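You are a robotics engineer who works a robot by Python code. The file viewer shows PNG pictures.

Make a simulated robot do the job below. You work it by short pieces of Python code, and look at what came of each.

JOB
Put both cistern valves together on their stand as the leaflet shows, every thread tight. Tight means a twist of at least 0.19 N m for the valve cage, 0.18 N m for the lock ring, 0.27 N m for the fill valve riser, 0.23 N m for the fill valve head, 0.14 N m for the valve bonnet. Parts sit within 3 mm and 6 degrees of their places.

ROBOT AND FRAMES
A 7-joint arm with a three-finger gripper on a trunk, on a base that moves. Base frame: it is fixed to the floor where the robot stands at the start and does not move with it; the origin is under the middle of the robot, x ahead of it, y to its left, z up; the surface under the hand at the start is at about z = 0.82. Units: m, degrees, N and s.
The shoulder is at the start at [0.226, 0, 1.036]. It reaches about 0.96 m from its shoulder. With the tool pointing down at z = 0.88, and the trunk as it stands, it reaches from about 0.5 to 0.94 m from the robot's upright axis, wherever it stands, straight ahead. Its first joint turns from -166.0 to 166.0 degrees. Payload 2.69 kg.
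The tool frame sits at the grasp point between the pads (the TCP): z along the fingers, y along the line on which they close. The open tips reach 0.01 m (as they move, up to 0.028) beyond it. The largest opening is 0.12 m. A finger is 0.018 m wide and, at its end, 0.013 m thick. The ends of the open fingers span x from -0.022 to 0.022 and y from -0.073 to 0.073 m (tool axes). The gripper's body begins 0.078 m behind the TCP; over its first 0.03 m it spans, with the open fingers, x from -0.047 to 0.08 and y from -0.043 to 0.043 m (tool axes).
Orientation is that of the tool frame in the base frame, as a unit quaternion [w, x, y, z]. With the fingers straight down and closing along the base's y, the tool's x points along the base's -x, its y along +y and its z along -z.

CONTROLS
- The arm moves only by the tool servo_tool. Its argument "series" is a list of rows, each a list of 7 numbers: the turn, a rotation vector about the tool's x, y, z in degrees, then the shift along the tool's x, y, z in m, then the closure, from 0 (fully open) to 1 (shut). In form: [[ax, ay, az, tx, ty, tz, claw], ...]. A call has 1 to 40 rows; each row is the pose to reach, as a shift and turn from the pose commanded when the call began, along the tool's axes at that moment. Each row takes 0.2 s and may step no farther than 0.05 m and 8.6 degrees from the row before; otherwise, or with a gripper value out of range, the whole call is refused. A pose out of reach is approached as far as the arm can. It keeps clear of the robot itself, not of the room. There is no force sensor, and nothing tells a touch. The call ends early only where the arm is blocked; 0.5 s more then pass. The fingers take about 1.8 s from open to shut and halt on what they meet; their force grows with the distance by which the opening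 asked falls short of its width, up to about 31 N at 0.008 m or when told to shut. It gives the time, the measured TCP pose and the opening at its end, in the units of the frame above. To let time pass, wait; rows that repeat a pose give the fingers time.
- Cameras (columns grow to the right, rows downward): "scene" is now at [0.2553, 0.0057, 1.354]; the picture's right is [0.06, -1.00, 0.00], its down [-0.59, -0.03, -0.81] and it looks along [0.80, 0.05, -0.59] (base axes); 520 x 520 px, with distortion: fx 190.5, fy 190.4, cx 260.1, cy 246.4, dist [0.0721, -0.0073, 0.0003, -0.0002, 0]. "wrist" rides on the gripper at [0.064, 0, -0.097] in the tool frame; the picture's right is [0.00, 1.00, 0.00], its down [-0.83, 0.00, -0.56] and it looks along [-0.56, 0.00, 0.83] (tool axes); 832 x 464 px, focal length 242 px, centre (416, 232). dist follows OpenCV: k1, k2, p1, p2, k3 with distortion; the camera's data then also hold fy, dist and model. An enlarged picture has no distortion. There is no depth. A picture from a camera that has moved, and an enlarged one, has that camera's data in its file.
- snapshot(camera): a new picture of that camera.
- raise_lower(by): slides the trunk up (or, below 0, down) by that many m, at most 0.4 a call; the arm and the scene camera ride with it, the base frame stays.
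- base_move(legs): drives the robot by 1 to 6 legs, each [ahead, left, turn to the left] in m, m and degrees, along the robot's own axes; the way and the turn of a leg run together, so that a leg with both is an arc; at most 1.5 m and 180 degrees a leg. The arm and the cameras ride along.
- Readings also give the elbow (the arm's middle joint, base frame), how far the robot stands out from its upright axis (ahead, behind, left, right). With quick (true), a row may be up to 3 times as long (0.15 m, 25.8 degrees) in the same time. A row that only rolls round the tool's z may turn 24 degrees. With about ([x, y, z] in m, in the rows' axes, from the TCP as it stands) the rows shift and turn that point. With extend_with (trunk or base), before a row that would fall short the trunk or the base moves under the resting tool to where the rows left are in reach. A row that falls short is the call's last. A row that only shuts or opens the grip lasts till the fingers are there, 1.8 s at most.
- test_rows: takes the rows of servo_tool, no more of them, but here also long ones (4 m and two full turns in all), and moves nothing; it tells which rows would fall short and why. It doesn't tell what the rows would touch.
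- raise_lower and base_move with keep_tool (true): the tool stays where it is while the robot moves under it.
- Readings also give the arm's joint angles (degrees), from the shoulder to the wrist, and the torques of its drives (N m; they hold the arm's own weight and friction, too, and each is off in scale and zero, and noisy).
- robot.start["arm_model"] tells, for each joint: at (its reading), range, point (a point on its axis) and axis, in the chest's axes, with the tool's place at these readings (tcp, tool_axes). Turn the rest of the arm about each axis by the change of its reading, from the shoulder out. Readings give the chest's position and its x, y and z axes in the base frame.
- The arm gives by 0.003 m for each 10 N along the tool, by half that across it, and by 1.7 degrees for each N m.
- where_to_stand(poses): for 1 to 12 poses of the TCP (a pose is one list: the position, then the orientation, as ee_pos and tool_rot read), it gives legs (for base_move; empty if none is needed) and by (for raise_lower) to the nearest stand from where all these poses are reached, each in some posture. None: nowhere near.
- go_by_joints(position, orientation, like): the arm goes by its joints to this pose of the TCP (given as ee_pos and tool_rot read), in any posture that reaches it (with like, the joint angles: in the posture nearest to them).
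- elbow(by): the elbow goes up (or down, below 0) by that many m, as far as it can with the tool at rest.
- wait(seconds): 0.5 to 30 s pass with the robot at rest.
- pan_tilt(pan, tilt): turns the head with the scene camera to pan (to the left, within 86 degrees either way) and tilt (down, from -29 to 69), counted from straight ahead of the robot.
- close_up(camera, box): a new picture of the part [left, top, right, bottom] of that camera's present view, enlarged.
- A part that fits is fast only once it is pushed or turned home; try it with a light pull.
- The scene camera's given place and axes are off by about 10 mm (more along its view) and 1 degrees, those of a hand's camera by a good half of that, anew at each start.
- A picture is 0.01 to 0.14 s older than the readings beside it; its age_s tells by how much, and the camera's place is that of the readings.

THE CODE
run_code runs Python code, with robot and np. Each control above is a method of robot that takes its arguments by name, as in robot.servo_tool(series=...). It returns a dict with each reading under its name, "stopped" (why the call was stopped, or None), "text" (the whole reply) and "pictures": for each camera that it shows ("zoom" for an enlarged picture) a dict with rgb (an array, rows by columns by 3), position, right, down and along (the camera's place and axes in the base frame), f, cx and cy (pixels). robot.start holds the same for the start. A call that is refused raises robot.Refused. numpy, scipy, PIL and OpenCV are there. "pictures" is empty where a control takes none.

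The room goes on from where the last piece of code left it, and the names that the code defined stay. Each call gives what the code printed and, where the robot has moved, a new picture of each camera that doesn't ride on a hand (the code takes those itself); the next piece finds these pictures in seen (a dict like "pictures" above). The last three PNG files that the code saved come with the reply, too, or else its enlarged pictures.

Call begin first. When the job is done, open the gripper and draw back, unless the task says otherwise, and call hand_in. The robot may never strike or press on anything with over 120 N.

Request:
begin()

```text
The code runs in /workdir/runs/start0.
time: 0.0
ee_pos: [0.5275, 0.3068, 1.048]
tool_rot: [0.0, 0.0, 1.0, 0.0]
finger_gap: 0.1199
joint angles: [7.1, 100.8, -60.4, 104.5, 109.5, -115.0, 104.6]
joint torques: [-0.39, 16.29, 8.24, -2.89, -0.07, -0.08, -0.09]
elbow: [0.5796, -0.0127, 1.1179]
trunk travel left (down, up): [-0.613, 0.0]
robot x, y, heading: [0.0003, 0.0034, 0.1]
stands out: [0.643, 0.306, 0.388, 0.306]
chest position: [0.1257, -0.0004, 1.0355]
chest axes: [[1.0, 0.0, 0.0], [0.0, 1.0, 0.0], [0.0, 0.0, 1.0]]
head pan, tilt: [3.3, 36.4]
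at 0 s; pictures: scene
```

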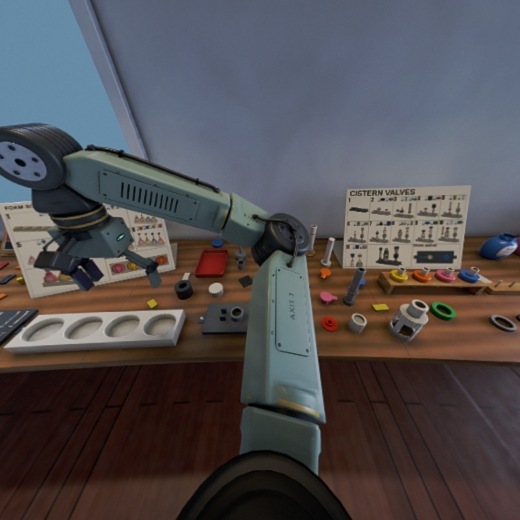

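```python
import json
print({k:(v if k not in('pictures',) else None) for k,v in robot.start.items() if k!='text'})
from PIL import Image
def save(p,name):
    Image.fromarray(np.asarray(p['rgb']).astype(np.uint8)).save(name)
r=robot.close_up(camera='scene',box=[335,175,480,280]); save(r['pictures']['zoom'],'a.png'); print(r['text'])
r=robot.close_up(camera='scene',box=[300,215,480,350]); save(r['pictures']['zoom'],'b.png')
r=robot.close_up(camera='scene',box=[140,225,280,345]); save(r['pictures']['zoom'],'c.png')
print({k:v for k,v in r['pictures']['zoom'].items() if k!='rgb'})
```

```text
{'stopped': None, 'time': 0.0, 'ee_pos': [0.5275, 0.3068, 1.048], 'tool_rot': [0.0, 0.0, 1.0, 0.0], 'finger_gap': 0.1199, 'joint angles': [7.1, 100.8, -60.4, 104.5, 109.5, -115.0, 104.6], 'joint torques': [-0.39, 16.29, 8.24, -2.89, -0.07, -0.08, -0.09], 'elbow': [0.5796, -0.0127, 1.1179], 'trunk travel left (down, up)': [-0.613, 0.0], 'robot x, y, heading': [0.0003, 0.0034, 0.1], 'stands out': [0.643, 0.306, 0.388, 0.306], 'chest position': [0.1257, -0.0004, 1.0355], 'chest axes': [[1.0, 0.0, 0.0], [0.0, 1.0, 0.0], [0.0, 0.0, 1.0]], 'head pan, tilt': [3.3, 36.4], 'pictures': None, 'arm_model': {'at': [7.1, 100.83, -60.45, 104.51, 109.54, -114.95, 104.64], 'range': [[-164.0, 164.0], [-66.0, 124.0], [-147.0, 147.0], [2.0, 147.0], [-164.0, 164.0], [-115.0, 115.0], [-172.0, 172.0]], 'point': [[0.1, 0.0, 0.1], [0.1, 0.0, 0.0], [0.2053, -0.0131, 0.0203], [0.4514, -0.0128, 0.0847], [0.4585, 0.0918, 0.144], [0.4024, 0.3066, 0.2473], [0.4024, 0.3066, 0.1773]], 'axis': [[0.0, 0.0, -1.0], [-0.1235, -0.9923, 0.0], [0.9747, -0.1213, 0.1879], [-0.2231, -0.4693, 0.8544], [-0.2291, 0.8772, 0.4219], [0.9675, 0.2527, 0.0], [0.0, 0.0, -1.0]], 'slides': [False, False, False, False, False, False, False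], 'tcp': [0.4024, 0.3066, 0.0119], 'tool_axes': [[-1.0, 0.0001, 0.0], [0.0001, 1.0, 0.0], [0.0, 0.0, -1.0]]}}
3.96 times; it has an f, cx and cy of its own
{'position': array([0.2553, 0.0057, 1.354 ]), 'right': array([ 0.0576, -0.9983,  0.    ]), 'down': array([-0.5918, -0.0341, -0.8054]), 'along': array([ 0.804 ,  0.0464, -0.5928]), 'f': 724.4, 'cx': 444.4, 'cy': 116.5, 'age_s': 0.048}
at 0 s; pictures: a.png, b.png, c.png
```

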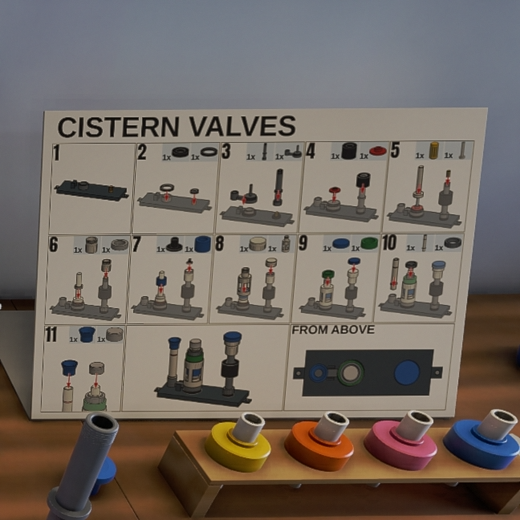

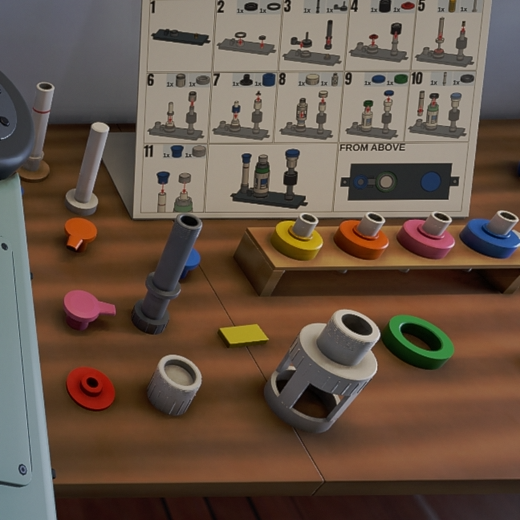

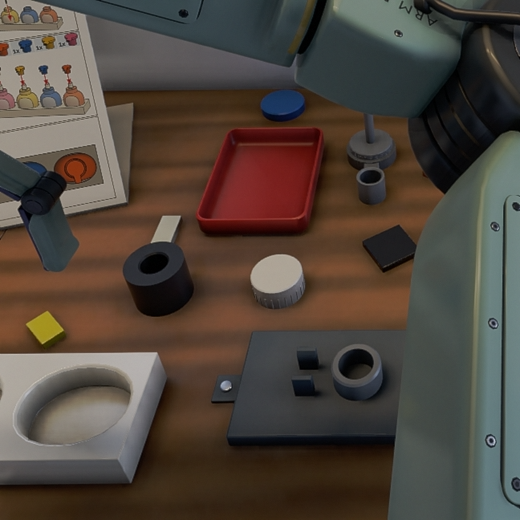

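```python
def zoom(cam,box,name,scale=2):
    r=robot.close_up(camera=cam,box=[float(b) for b in box]); p=r['pictures']['zoom']
    im=Image.fromarray(np.asarray(p['rgb']).astype(np.uint8))
    if scale!=1: im=im.resize((int(im.width*scale),int(im.height*scale)),Image.LANCZOS)
    im.save(name); return p
zoom('scene',[342,190,412,250],'a.png')
zoom('scene',[402,190,472,250],'b.png')
zoom('scene',[340,225,410,275],'c.png')
import time
```

```text
at 0 s; pictures: a.png, b.png, c.png
```

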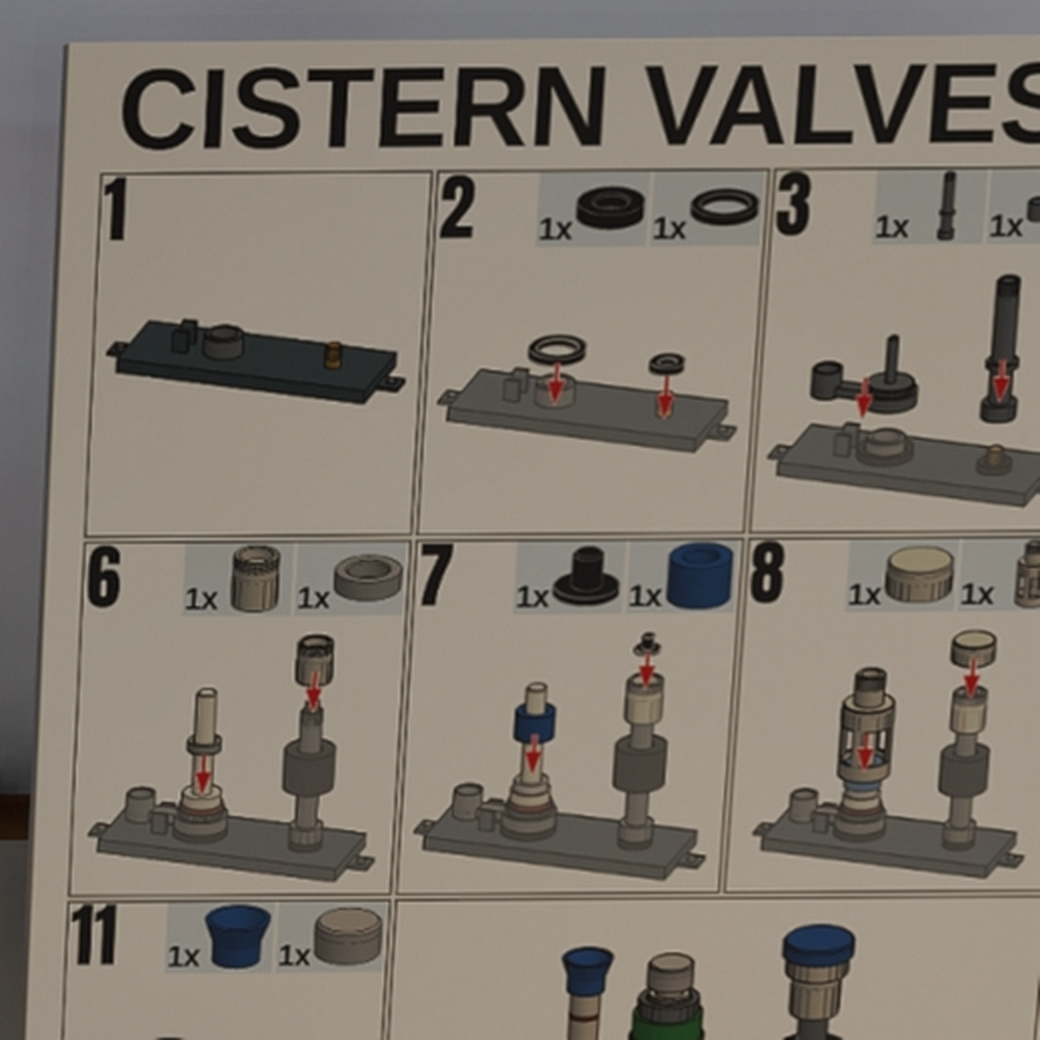

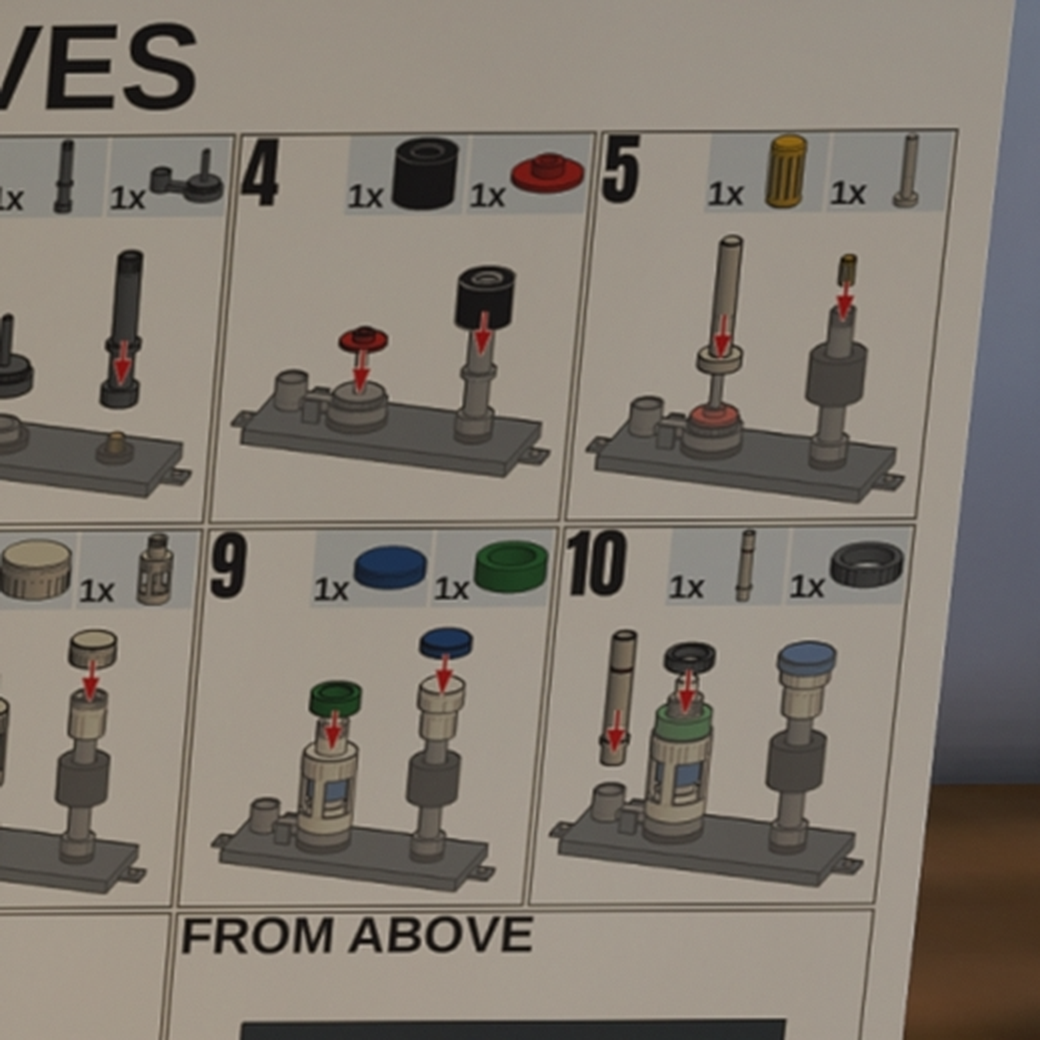

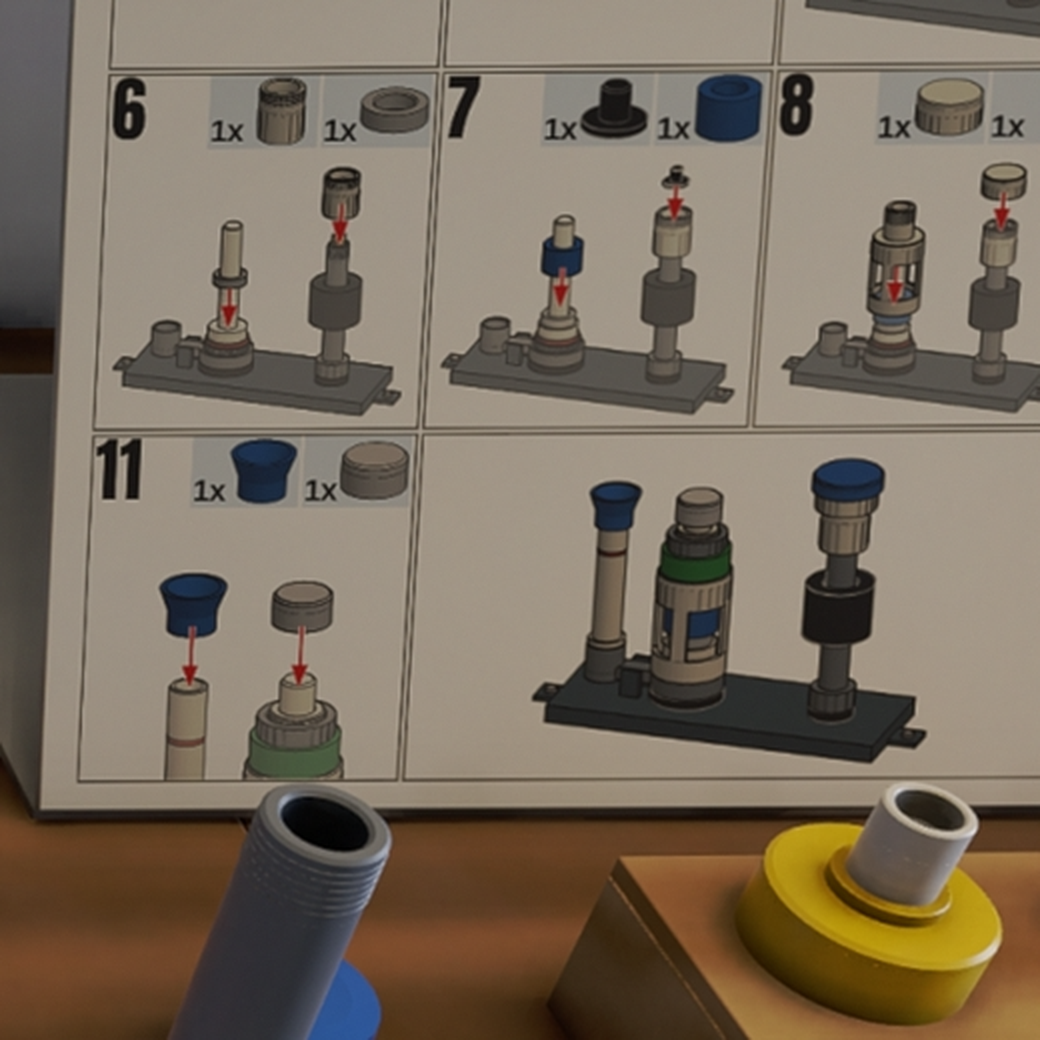

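```python
r=robot.snapshot(camera='wrist'); save(r['pictures']['wrist'],'w.png'); print({k:v for k,v in r['pictures']['wrist'].items() if k!='rgb'})
r=robot.pan_tilt(pan=-45,tilt=40); print(r['text']); print(r['pictures'].keys())
p=robot.snapshot(camera='scene')['pictures']['scene']; print({k:v for k,v in p.items() if k!='rgb'})
Image.fromarray(p['rgb']).resize((1040,1040),Image.LANCZOS).save('a.png')
r=robot.pan_tilt(pan=45,tilt=40)
p=robot.snapshot(camera='scene')['pictures']['scene']
Image.fromarray(p['rgb']).resize((1040,1040),Image.LANCZOS).save('b.png')
```

```text
{'position': array([0.4643, 0.3042, 1.1443]), 'right': array([-4.2e-03,  1.0e+00,  4.0e-04]), 'down': array([0.8317, 0.0032, 0.5551]), 'along': array([ 0.5551,  0.0026, -0.8317]), 'f': 242.1, 'cx': 416.0, 'cy': 232.0, 'age_s': 0.034}
time: 1.6
ee_pos: [0.5275, 0.3068, 1.048]
tool_rot: [0.0, 0.0, 1.0, 0.0]
finger_gap: 0.1199
joint angles: [7.1, 100.8, -60.4, 104.5, 109.5, -115.0, 104.6]
joint torques: [-0.71, 16.21, 8.88, -3.29, -0.17, 0.02, 0.0]
elbow: [0.5796, -0.0127, 1.1179]
trunk travel left (down, up): [-0.613, 0.0]
robot x, y, heading: [0.0003, 0.0034, 0.1]
stands out: [0.643, 0.306, 0.388, 0.306]
chest position: [0.1257, -0.0004, 1.0355]
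chest axes: [[1.0, 0.0, 0.0], [0.0, 1.0, 0.0], [0.0, 0.0, 1.0]]
head pan, tilt: [-44.9, 40.1]
dict_keys([])
{'position': array([ 0.2244, -0.0681,  1.3476]), 'right': array([-0.7058, -0.7084,  0.    ]), 'down': array([-0.4561,  0.4544, -0.7651]), 'along': array([ 0.542 , -0.54  , -0.6439]), 'f': 190.5, 'cx': 260.1, 'cy': 246.4, 'fy': 190.4, 'dist': array([ 0.0721, -0.0073,  0.0003, -0.0002,  0.    ]), 'model': 'radial', 'age_s': 0.041}
at 4 s; pictures: scene, w.png, a.png, b.png
```

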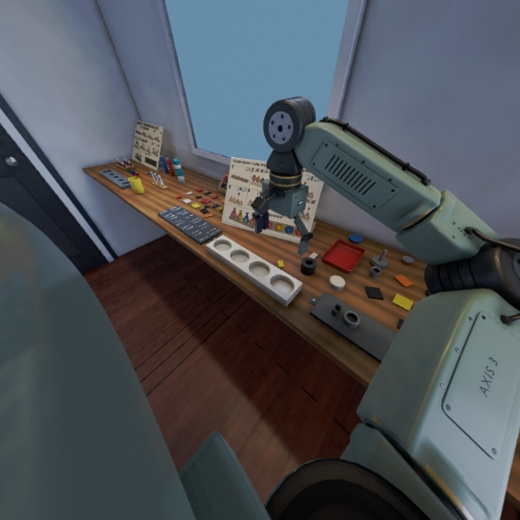

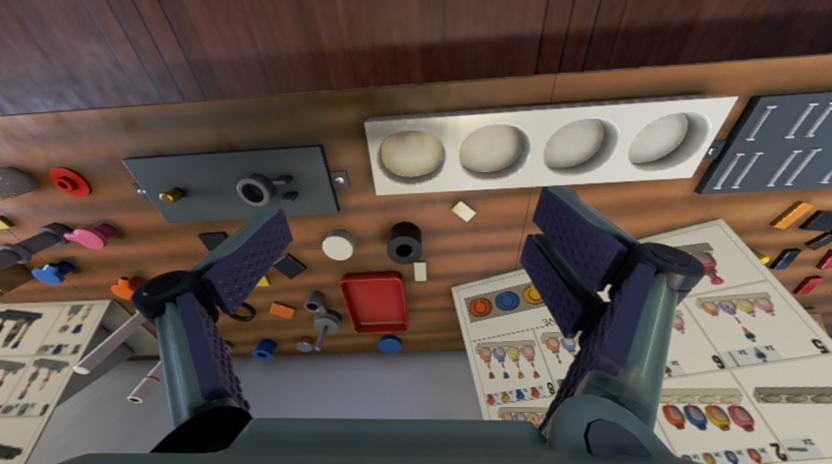

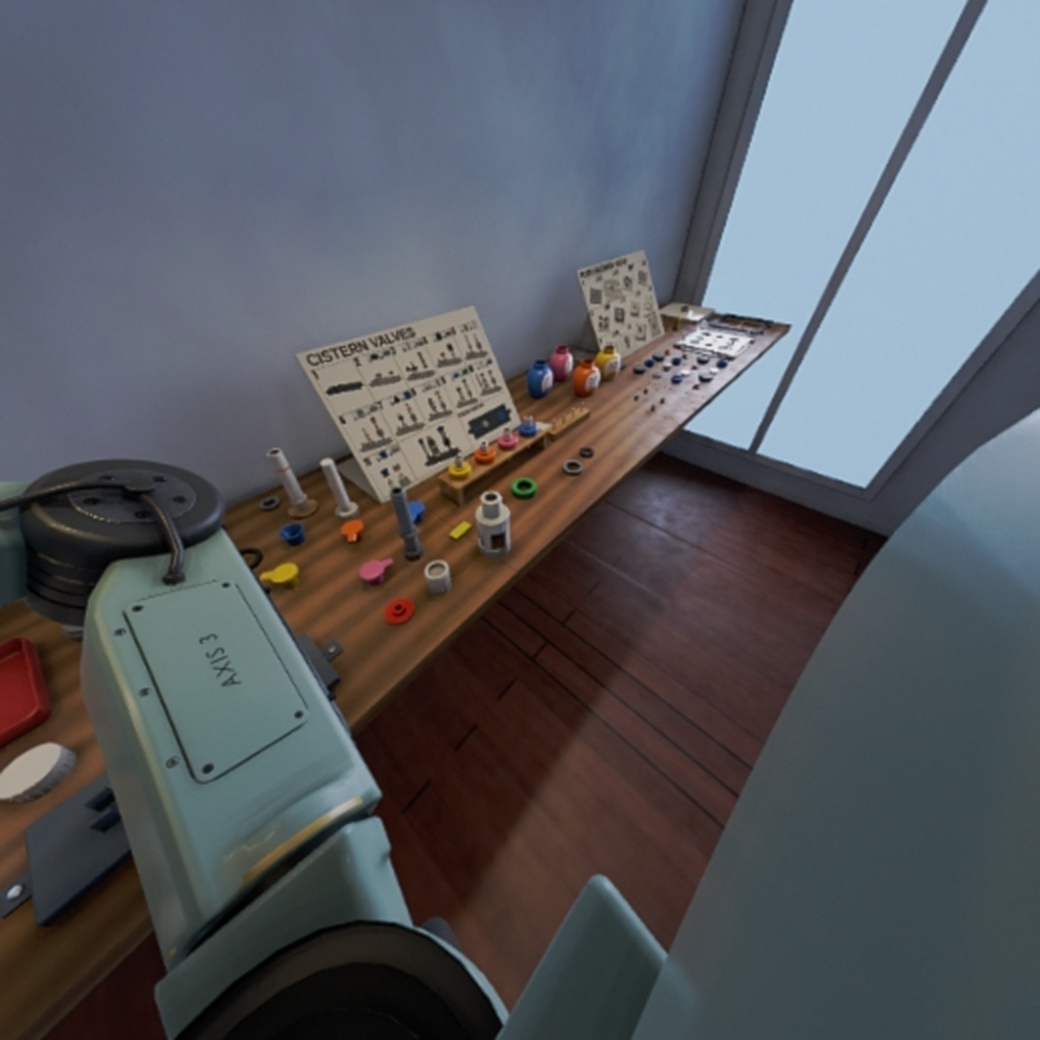

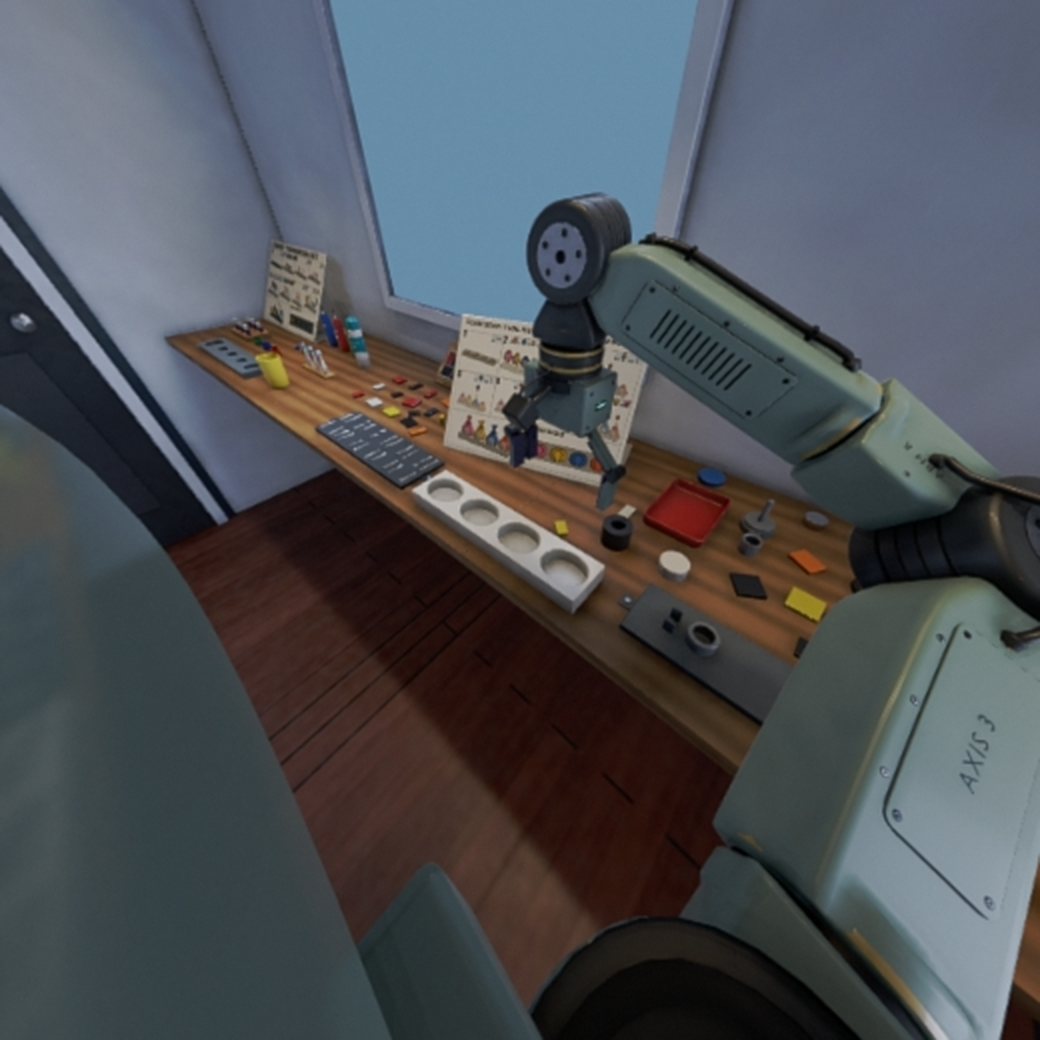

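```python
lib = r'''
import numpy as np, cv2, time, pickle
from PIL import Image, ImageDraw
from scipy.spatial.transform import Rotation as Rot
from scipy.optimize import least_squares
np.set_printoptions(precision=4,suppress=True,linewidth=150)
def q2R(q): return Rot.from_quat([q[1],q[2],q[3],q[0]]).as_matrix()
def R2q(R):
    q=Rot.from_matrix(R).as_quat(); return [float(q[3]),float(q[0]),float(q[1]),float(q[2])]
def Rz(a): return Rot.from_euler('z',a,degrees=True).as_matrix()
def Ry(a): return Rot.from_euler('y',a,degrees=True).as_matrix()
def Rx(a): return Rot.from_euler('x',a,degrees=True).as_matrix()
def rv2R(v): return Rot.from_rotvec(v,degrees=True).as_matrix()
def R2rv(R): return Rot.from_matrix(R).as_rotvec(degrees=True)
R0=np.diag([-1.,1,-1])
def down(yaw=0,tilt=0,side=0):
    "tool pointing down, turned by yaw about base z; tilt about the tool y; side about tool x"
    return Rz(yaw)@R0@Ry(tilt)@Rx(side)
def yaw_of(R):
    return np.degrees(np.arctan2(-R[0,1],R[1,1]))
def camR(p): return np.stack([p['right'],p['down'],p['along']],1).astype(float)
def ray(p,uv):
    uv=np.atleast_2d(np.array(uv,float))
    if 'dist' in p:
        K=np.array([[p['f'],0,p['cx']],[0,p['fy'],p['cy']],[0,0,1]])
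        n=cv2.undistortPoints(uv.reshape(-1,1,2),K,np.array(p['dist'])).reshape(-1,2)
    else: n=(uv-[p['cx'],p['cy']])/p['f']
    d=np.c_[n,np.ones(len(n))]@camR(p).T
    return d/np.linalg.norm(d,axis=1,keepdims=True)
def onz(p,uv,z):
    d=ray(p,uv); o=np.array(p['position']); t=(z-o[2])/d[:,2]
    X=o+d*t[:,None]
    return X[0] if np.ndim(uv)==1 else X
def proj(p,X):
    X1=np.atleast_2d(np.array(X,float)); c=(X1-p['position'])@camR(p)
    n=c[:,:2]/c[:,2:]
    if 'dist' in p:
        k=p['dist']; r2=(n**2).sum(1,keepdims=True); x=n[:,:1]; y=n[:,1:]
        n=n*(1+k[0]*r2+k[1]*r2**2)+np.c_[2*k[2]*x*y+k[3]*(r2+2*x*x),k[2]*(r2+2*y*y)+2*k[3]*x*y]
        uv=n*[p['f'],p['fy']]+[p['cx'],p['cy']]
    else: uv=n*p['f']+[p['cx'],p['cy']]
    return uv[0] if np.ndim(X)==1 else uv
AM=robot.start['arm_model']
def fk(q,chest=None,allp=False):
    q=np.array(q,float); T=np.eye(4); pts=[]; axs=[]
    for i in range(7):
        a=np.array(AM['axis'][i]); a=a/np.linalg.norm(a); p=np.array(AM['point'][i])
        pts.append(T[:3,:3]@p+T[:3,3]); axs.append(T[:3,:3]@a)
        R=rv2R(a*(q[i]-AM['at'][i])); M=np.eye(4); M[:3,:3]=R; M[:3,3]=p-R@p; T=T@M
    P=T[:3,:3]@np.array(AM['tcp'])+T[:3,3]; R=T[:3,:3]@np.array(AM['tool_axes']).T
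    pts=np.array(pts); axs=np.array(axs)
    if chest is not None:
        c,C=chest; P=C@P+c; R=C@R; pts=pts@C.T+c; axs=axs@C.T
    return (P,R,pts,axs) if allp else (P,R)
class St: pass
'''
open('lib1.py','w').write(lib); exec(lib)
r=robot.pan_tilt(pan=0,tilt=40)
p=robot.start['pictures']['scene']
for n,uv in dict(boss=(237,313),cage=(405,333),riser=(350,301),leafL=(343,268),leafR=(461,268),tube1=(325,262),tube2=(310,254),red=(329,324),green=(443,311),ring=(502,323),edge=(200,361),edge2=(450,359),back=(200,239),float=(184,293),bluecap=(217,244)).items():
    print(n,onz(p,uv,0.82))
print(fk(robot.start['joint angles']))
print(robot.test_rows(series=[[0,0,0,-0.1,-0.3,0,0]])['text'])
```

```text
boss [0.618  0.1003 0.82  ]
cage [ 0.5891 -0.3872  0.82  ]
riser [ 0.6885 -0.2713  0.82  ]
leafL [ 0.8516 -0.2961  0.82  ]
leafR [ 0.8835 -0.7395  0.82  ]
tube1 [ 0.8844 -0.2325  0.82  ]
tube2 [ 0.9352 -0.1782  0.82  ]
red [ 0.5987 -0.1819  0.82  ]
green [ 0.6741 -0.5399  0.82  ]
ring [ 0.6474 -0.6717  0.82  ]
edge [0.4767 0.1725 0.82  ]
edge2 [ 0.5294 -0.4578  0.82  ]
back [1.0242 0.3483 0.82  ]
float [0.6887 0.2981 0.82  ]
bluecap [0.9871 0.2548 0.82  ]
(array([0.4026, 0.3065, 0.0121]), array([[-1.    , -0.0003,  0.0003],
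       [-0.0003,  1.    ,  0.0003],
       [-0.0003,  0.0003, -1.    ]]))
every row is in reach
at 5 s; pictures: scene
```

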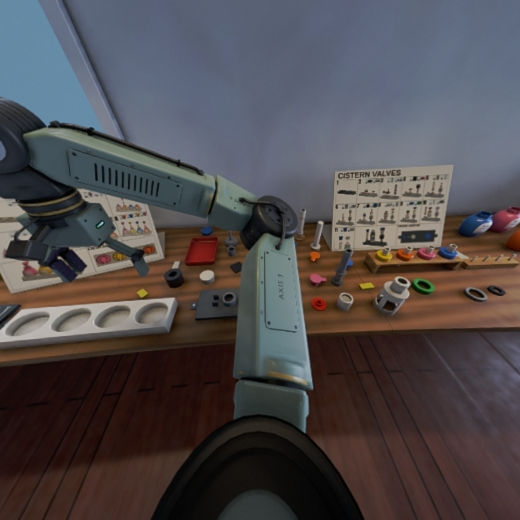

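```python
lib = r'''
S=St(); S.log=[]; S.claw=0.0; S.pics=[]
def upd(r):
    S.r=r; S.p=np.array(r['ee_pos'],float); S.R=q2R(r['tool_rot']); S.gap=r['finger_gap']; S.q=np.array(r['joint angles']); S.tau=np.array(r['joint torques'])
    S.chest=(np.array(r['chest position']),np.array(r['chest axes']).T)
    return r
def sync(): S.cp=S.p.copy(); S.cR=S.R.copy()
def st(tag=''):
    e=S.p-S.cp; er=R2rv(S.R@S.cR.T)
    print(tag,'t=%.0f'%S.r['time'],'p',S.p,'yaw %.1f'%yaw_of(S.R),'err mm',np.round(e*1e3,1),'deg',np.round(er,2),'gap %.4f'%S.gap,'q',S.q,'stop',S.r['stopped'])
class Stop(Exception): pass
def send(poses,check=True,**kw):
    "poses: list of (p,R,claw) in the base frame"
    out=None
    for k in range(0,len(poses),40):
        ch=poses[k:k+40]
        rows=[[float(x) for x in np.r_[R2rv(S.cR.T@R),S.cR.T@(np.array(p)-S.cp),c]] for p,R,c in ch]
        out=upd(robot.servo_tool(series=rows,**kw))
        S.cp=np.array(ch[-1][0],float); S.cR=ch[-1][1].copy(); S.claw=ch[-1][2]
        S.log.append((S.cp,S.cR,S.p,S.R,S.q,S.tau,S.gap))
        if out['stopped']:
            print('STOPPED:',out['stopped']); st(); sync()
            if check: raise Stop(out['stopped'])
            return out
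    return out
def path(p0,Ra,p1,Rb,c,step=0.03,ast=7.0):
    p0=np.array(p0,float); p1=np.array(p1,float)
    rv=R2rv(Ra.T@Rb); n=max(1,int(np.ceil(max(np.linalg.norm(p1-p0)/step,np.linalg.norm(rv)/ast)-1e-9)))
    return [(p0+(p1-p0)*i/n,Ra@rv2R(rv*i/n),c) for i in range(1,n+1)]
def move(p=None,R=None,claw=None,step=0.03,ast=7.0,hold=0,check=True,**kw):
    p=S.cp if p is None else p; R=S.cR if R is None else R; c=S.claw if claw is None else claw
    ps=path(S.cp,S.cR,p,R,c,step,ast); ps+= [ps[-1]]*hold
    return send(ps,check,**kw)
def rel(d,**kw): return move(S.cp+np.array(d,float),**kw)
def grip(c,hold=1): return send([(S.cp,S.cR,float(c))]*(1+hold))
def test(p,R):
    return robot.test_rows(series=[[float(x) for x in np.r_[R2rv(S.cR.T@R),S.cR.T@(np.array(p)-S.cp),S.claw]]])['text']
def shot(cam='wrist',box=None):
    if box is None: p=robot.snapshot(camera=cam)['pictures'][cam]
    else: p=robot.close_up(camera=cam,box=[float(b) for b in box])['pictures']['zoom']
    p=dict(p); p['tp']=S.p.copy(); p['tR']=S.R.copy(); p['cam']=cam; p['cp']=S.cp.copy(); p['cR']=S.cR.copy(); p['q']=S.q.copy(); p['gap']=S.gap
    return p
def show(p,name,scale=1,rot=False):
    im=Image.fromarray(np.asarray(p['rgb'] if isinstance(p,dict) else p).astype(np.uint8))
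    if scale!=1: im=im.resize((int(im.width*scale),int(im.height*scale)),Image.LANCZOS)
    if rot: im=im.rotate(180)
    im.save(name)
'''
open('lib2.py','w').write(lib); exec(lib)
upd(robot.wait(seconds=0.5)); sync()
move([0.60,0.28,1.07],down(0)); st()
move([0.62,0.05,1.07],down(0)); st()
P={}
P['s1']=shot(); show(P['s1'],'a.png',1.5)
print(robot.snapshot(camera='wrist').keys())
```

```text
t=7 p [0.6007 0.2804 1.0693] yaw -0.0 err mm [ 0.7  0.4 -0.7] deg [0.   0.34 0.  ] gap 0.1199 q [  14.8  109.5  -67.    95.   112.9 -109.8   88.2] stop None
 t=9 p [0.62   0.0498 1.067 ] yaw 0.1 err mm [ 0.  -0.2 -3. ] deg [ 0.23 -0.11  0.11] gap 0.1199 q [  52.   108.9  -61.3  108.4  118.6 -109.    66.2] stop None
dict_keys(['stopped', 'text', 'taken', 'pictures'])
at 9 s; pictures: scene, a.png
```

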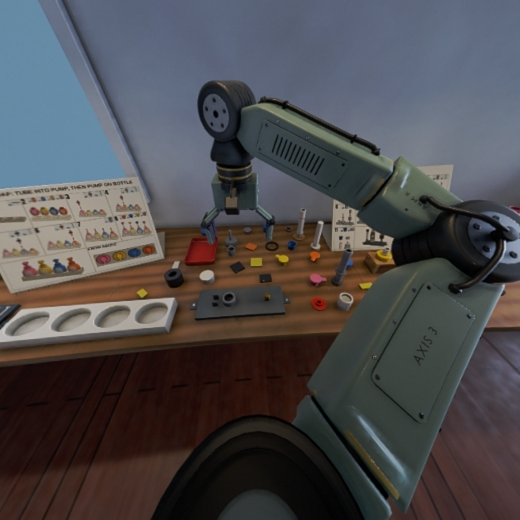

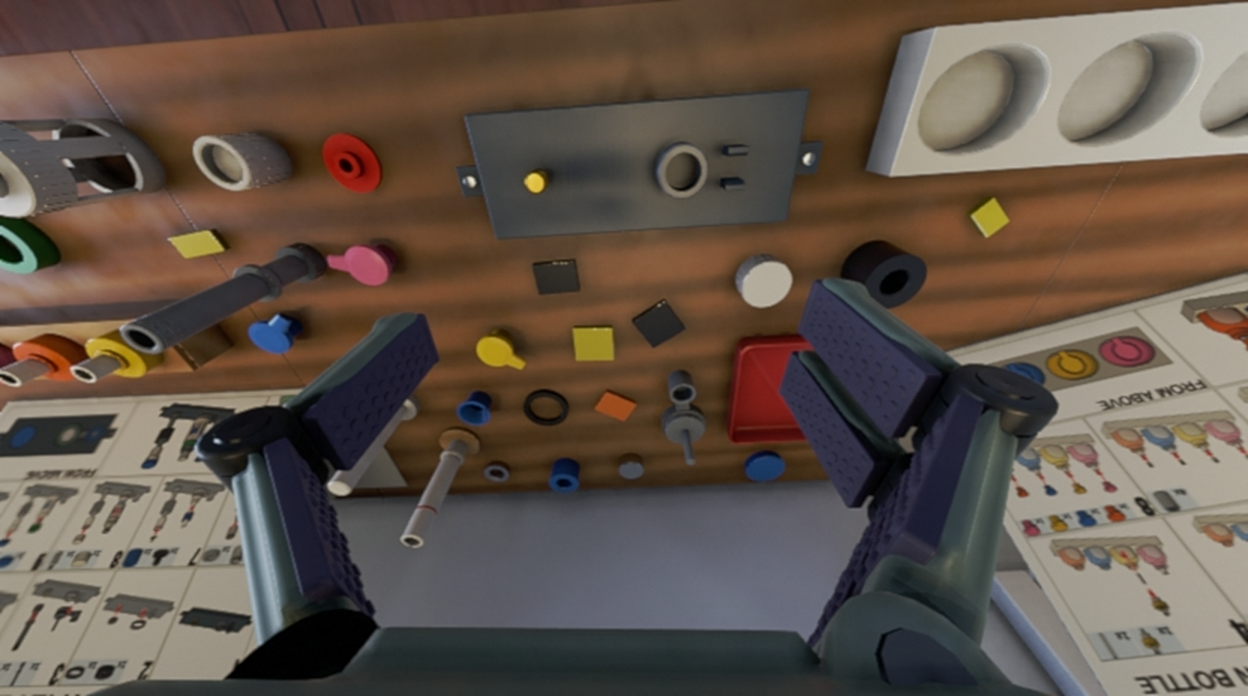

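```python
upd(robot.wait(seconds=1)); st()
P['z1']=zoom('scene',[160,200,260,300],'a.png')
P['z2']=zoom('scene',[245,200,345,300],'b.png')
P['z3']=zoom('scene',[185,250,295,340],'c.png')
```

```text
t=10 p [0.6203 0.0499 1.0667] yaw 0.1 err mm [ 0.3 -0.1 -3.3] deg [ 0.   -0.11  0.11] gap 0.1199 q [  51.8  109.   -61.4  108.3  118.5 -109.1   66.3] stop None
at 10 s; pictures: scene, a.png, b.png, c.png
```

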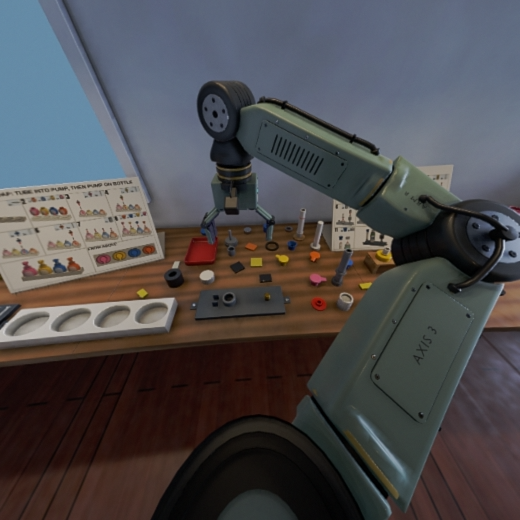

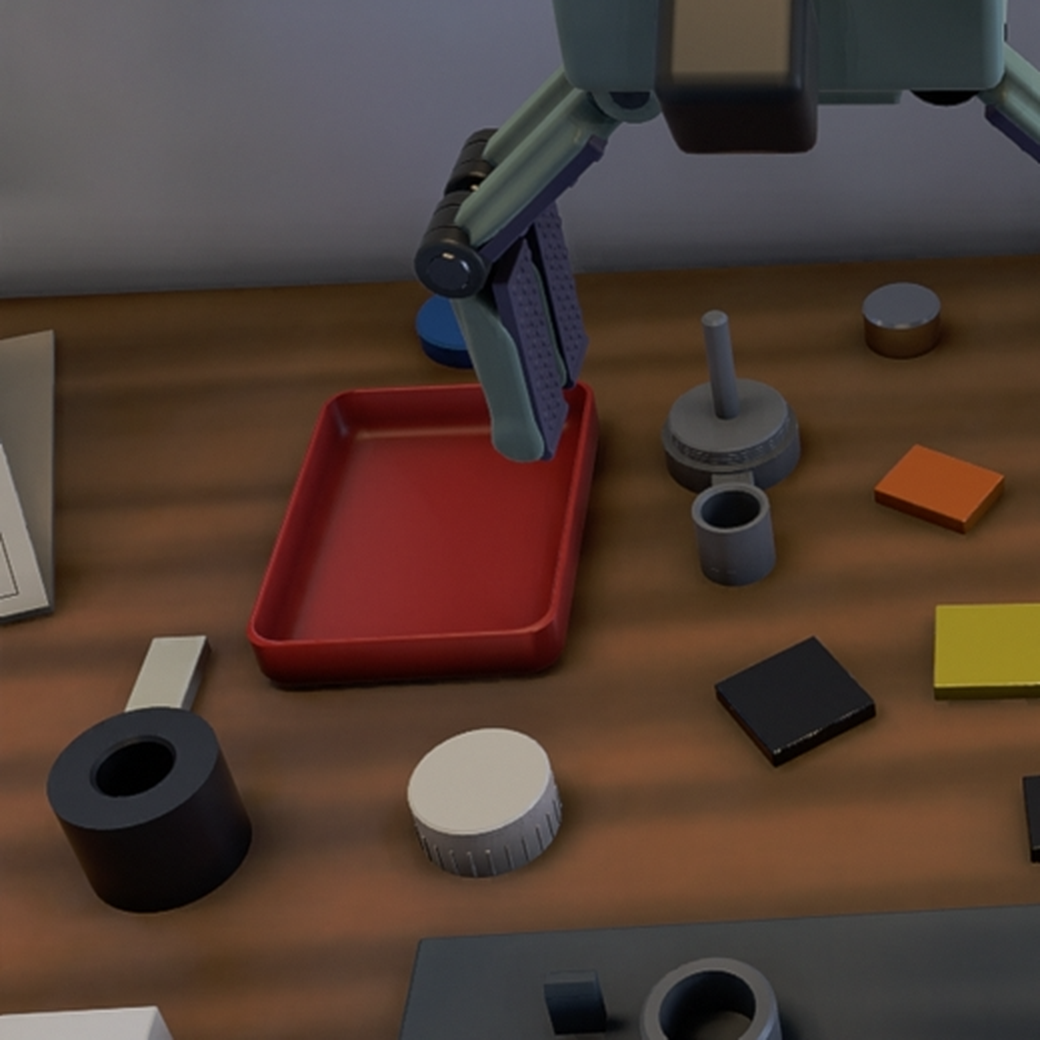

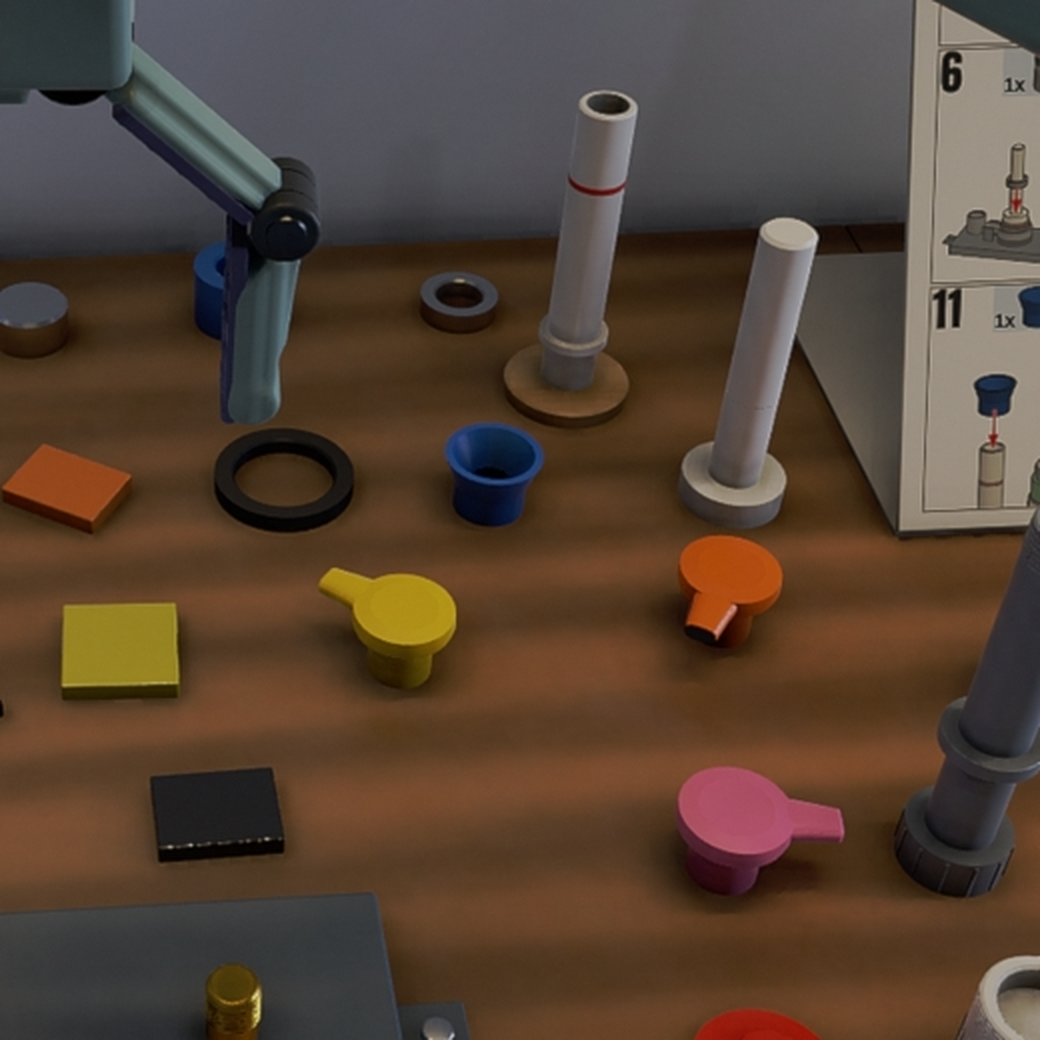

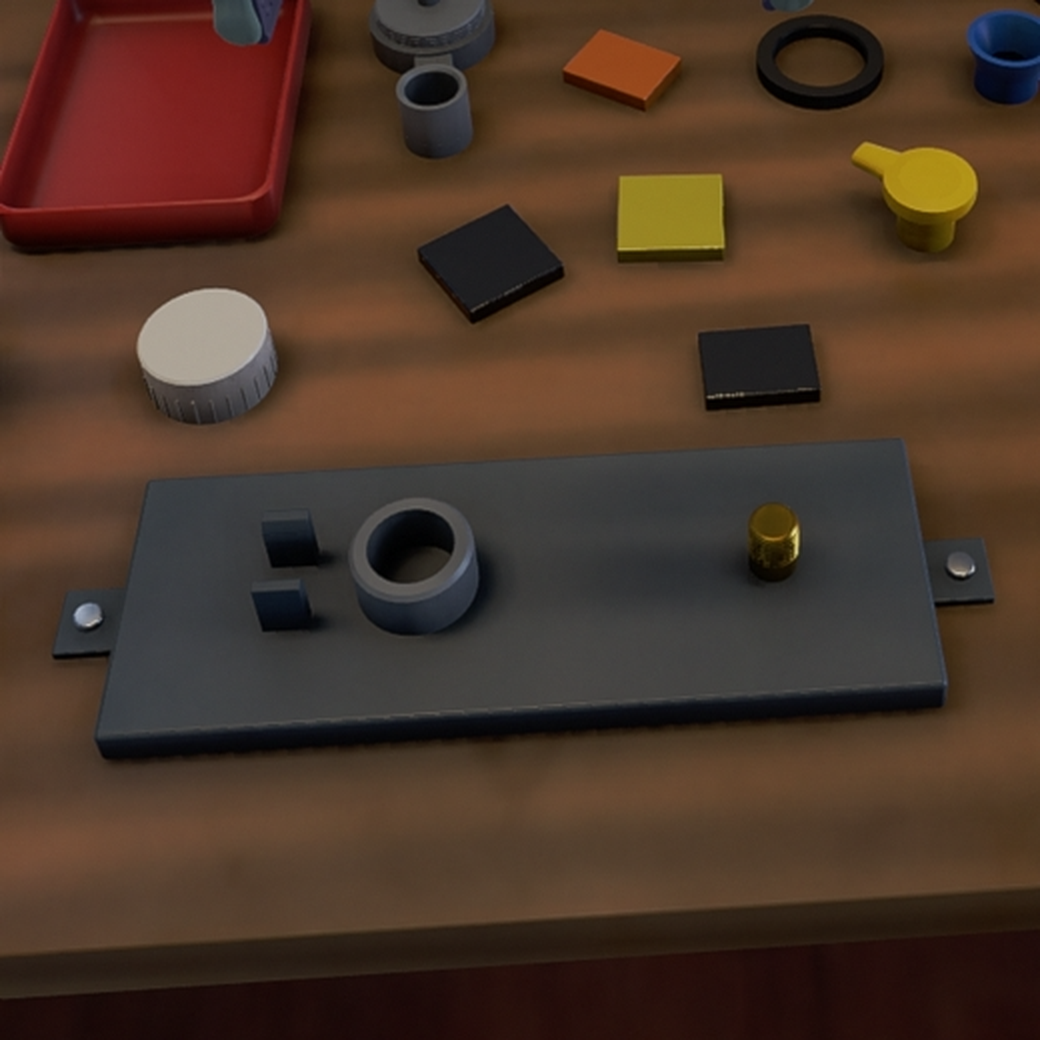

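```python
lib=r'''
def mosaic(n=3):
    "n x n enlarged tiles stitched into one picture"
    W,H=832,464; out=np.zeros((H*n,W*n,3),np.uint8); base=None
    for i in range(n):
        for j in range(n):
            p=shot('wrist',[W*j/n,H*i/n,W*(j+1)/n,H*(i+1)/n])
            if base is None: base=dict(p); base['f']=F0*n; base['cx']=(416+0.5)*n-0.5; base['cy']=(232+0.5)*n-0.5; base['tiles']=[]
            base['tiles'].append((i,j,p['f'],p['cx'],p['cy'],p['rgb'].shape))
            out[i*H:(i+1)*H,j*W:(j+1)*W]=p['rgb']
    base['rgb']=out
    return base
F0=242.1
'''
exec(lib)
t=time.time(); m=mosaic(2); print(time.time()-t); print(m['tiles']); show(m,'a.png',1)
for b in ([300,100,438.67,177.33],[300,100,400,200],[300,100,340,130]):
    p=shot('wrist',b); print(b,p['rgb'].shape,p['f'],p['cx'],p['cy'],p['position'],p['right'],p['along'])
print(S.p,S.R)
```

```text
2.4672491550445557
[(0, 0, 484.2, 832.0, 464.0, (464, 832, 3)), (0, 1, 484.2, 0.0, 464.0, (464, 832, 3)), (1, 0, 484.2, 832.0, 0.0, (464, 832, 3)), (1, 1, 484.2, 0.0, 0.0, (464, 832, 3))]
[300, 100, 438.67, 177.33] (464, 832, 3) 1452.4 695.8 792.0 [0.5544 0.0487 1.1633] [-0.0044  1.      0.0017] [ 0.5568  0.0038 -0.8307]
[300, 100, 400, 200] (464, 832, 3) 1123.4 722.2 612.5 [0.5544 0.0487 1.1633] [-0.0044  1.      0.0017] [ 0.5568  0.0038 -0.8307]
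[300, 100, 340, 130] (464, 832, 3) 3744.7 1900.8 2041.6 [0.5544 0.0487 1.1633] [-0.0044  1.      0.0017] [ 0.5568  0.0038 -0.8307]
[0.6203 0.0499 1.0667] [[-1.    -0.002  0.002]
 [-0.002  1.     0.   ]
 [-0.002 -0.    -1.   ]]
at 10 s; pictures: a.png
```

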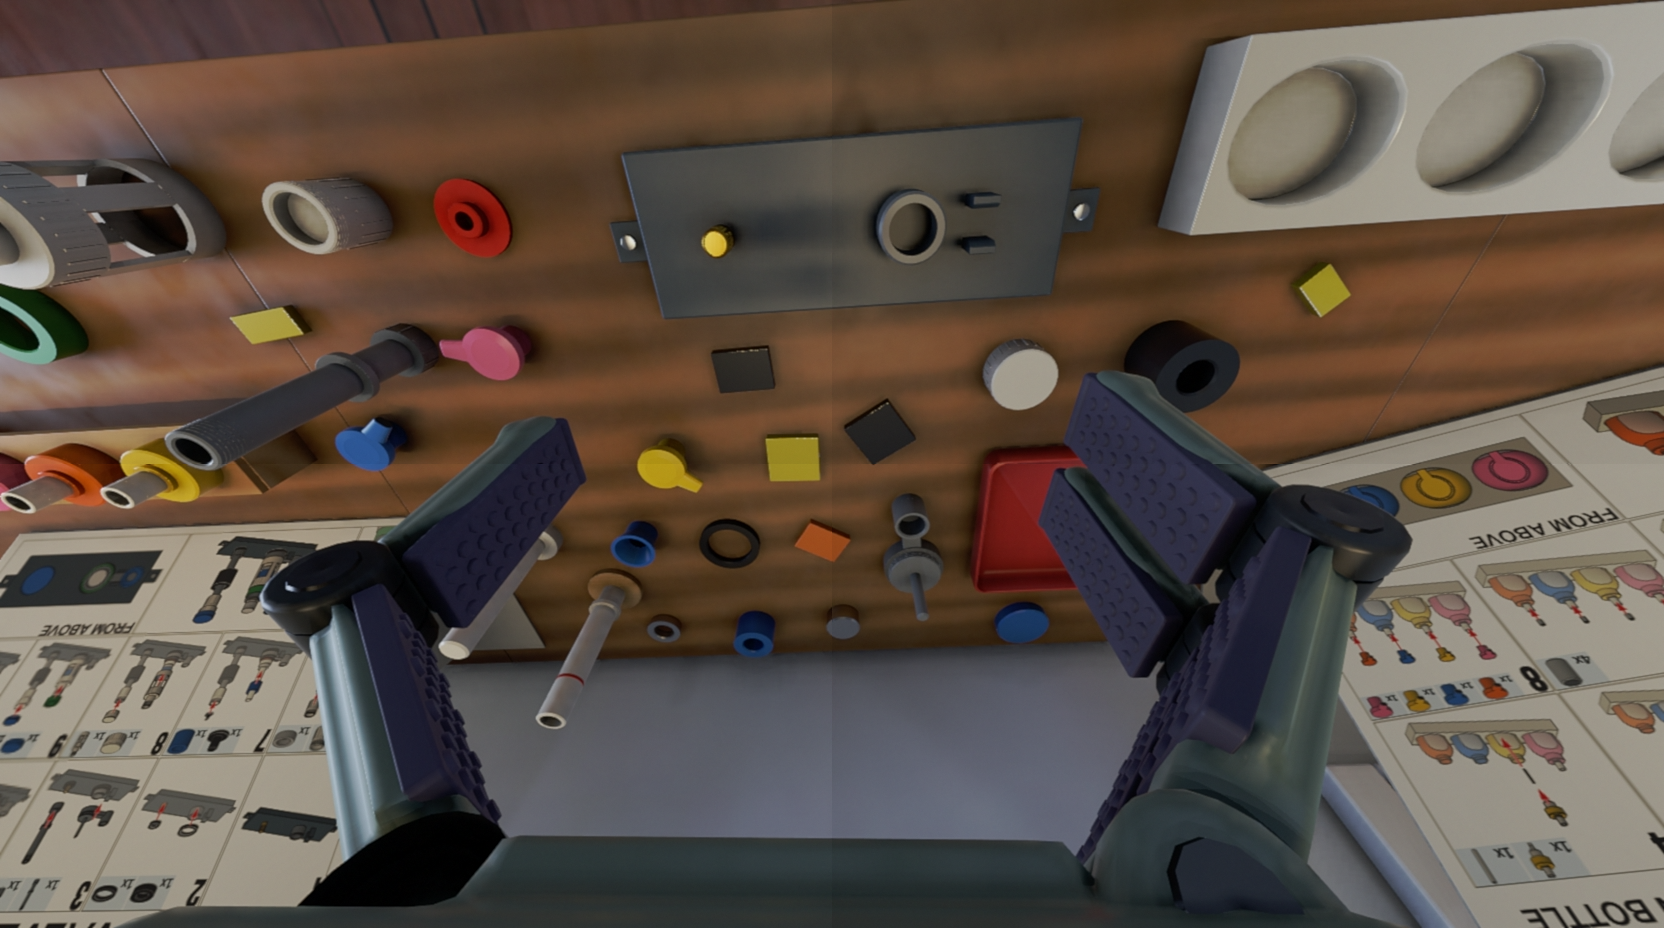

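```python
lib=r'''
def shot(cam='wrist',box=None):
    if box is None: p=robot.snapshot(camera=cam)['pictures'][cam]
    else: p=robot.close_up(camera=cam,box=[float(b) for b in box])['pictures']['zoom']
    p=dict(p); p['cx']-=0.5; p['cy']-=0.5
    p['tp']=S.p.copy(); p['tR']=S.R.copy(); p['cam']=cam; p['cp']=S.cp.copy(); p['cR']=S.cR.copy(); p['q']=S.q.copy(); p['gap']=S.gap
    return p
def mosaic(n=2):
    W,H=832,464; out=np.zeros((H*n,W*n,3),np.uint8); base=None
    for i in range(n):
        for j in range(n):
            p=shot('wrist',[W*j/n,H*i/n,W*(j+1)/n,H*(i+1)/n])
            if base is None: base=dict(p)
            out[i*H:(i+1)*H,j*W:(j+1)*W]=p['rgb']
    base['rgb']=out
    return base
def settle(t=0.5): upd(robot.wait(seconds=t))
'''
open('lib3.py','w').write(lib); exec(lib)
CAL=[]
def cal(x,y,z,yaw,tilt=0,side=0):
    move([x,y,z],down(yaw,tilt,side)); settle(); st(); print('   elbow',S.r['elbow'],S.r['chest position'])
    CAL.append(mosaic(3))
cal(0.62,0.05,1.02,0)
cal(0.62,0.05,0.95,0)
cal(0.62,0.05,0.95,45)
cal(0.62,0.05,0.95,90)
show(CAL[-1],'a.png',0.6)
```

```text
t=11 p [0.6192 0.0476 1.02  ] yaw 0.1 err mm [-0.8 -2.4  0. ] deg [ 0.   -0.11  0.11] gap 0.1199 q [  54.   106.8  -66.   113.8  115.8 -103.9   66.6] stop None
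   elbow [0.4512, -0.258, 1.1555] [0.1252, 0.0001, 1.0367]
 t=12 p [0.6212 0.0499 0.9507] yaw 0.1 err mm [ 1.2 -0.1  0.7] deg [ 0.   -0.11  0.11] gap 0.1199 q [ 54.6 101.8 -72.9 119.3 108.8 -98.6  67.9] stop None
   elbow [0.4539, -0.2661, 1.1231] [0.1255, -0.0002, 1.0376]
 t=15 p [0.621  0.0499 0.949 ] yaw 44.9 err mm [ 1.  -0.1 -1. ] deg [ 0.    0.   -0.08] gap 0.1199 q [ 54.5 101.2 -73.  119.5 108.3 -98.8  23.1] stop None
   elbow [0.4596, -0.2667, 1.1201] [0.1255, -0.0002, 1.038]
 t=17 p [0.6219 0.0487 0.9499] yaw 90.2 err mm [ 1.9 -1.3 -0.1] deg [0.08 0.08 0.16] gap 0.1199 q [ 54.9 102.8 -73.6 119.2 109.4 -97.6 -22.6] stop None
   elbow [0.4555, -0.2647, 1.1254] [0.126, 0.0003, 1.0374]
at 17 s; pictures: scene, a.png
```

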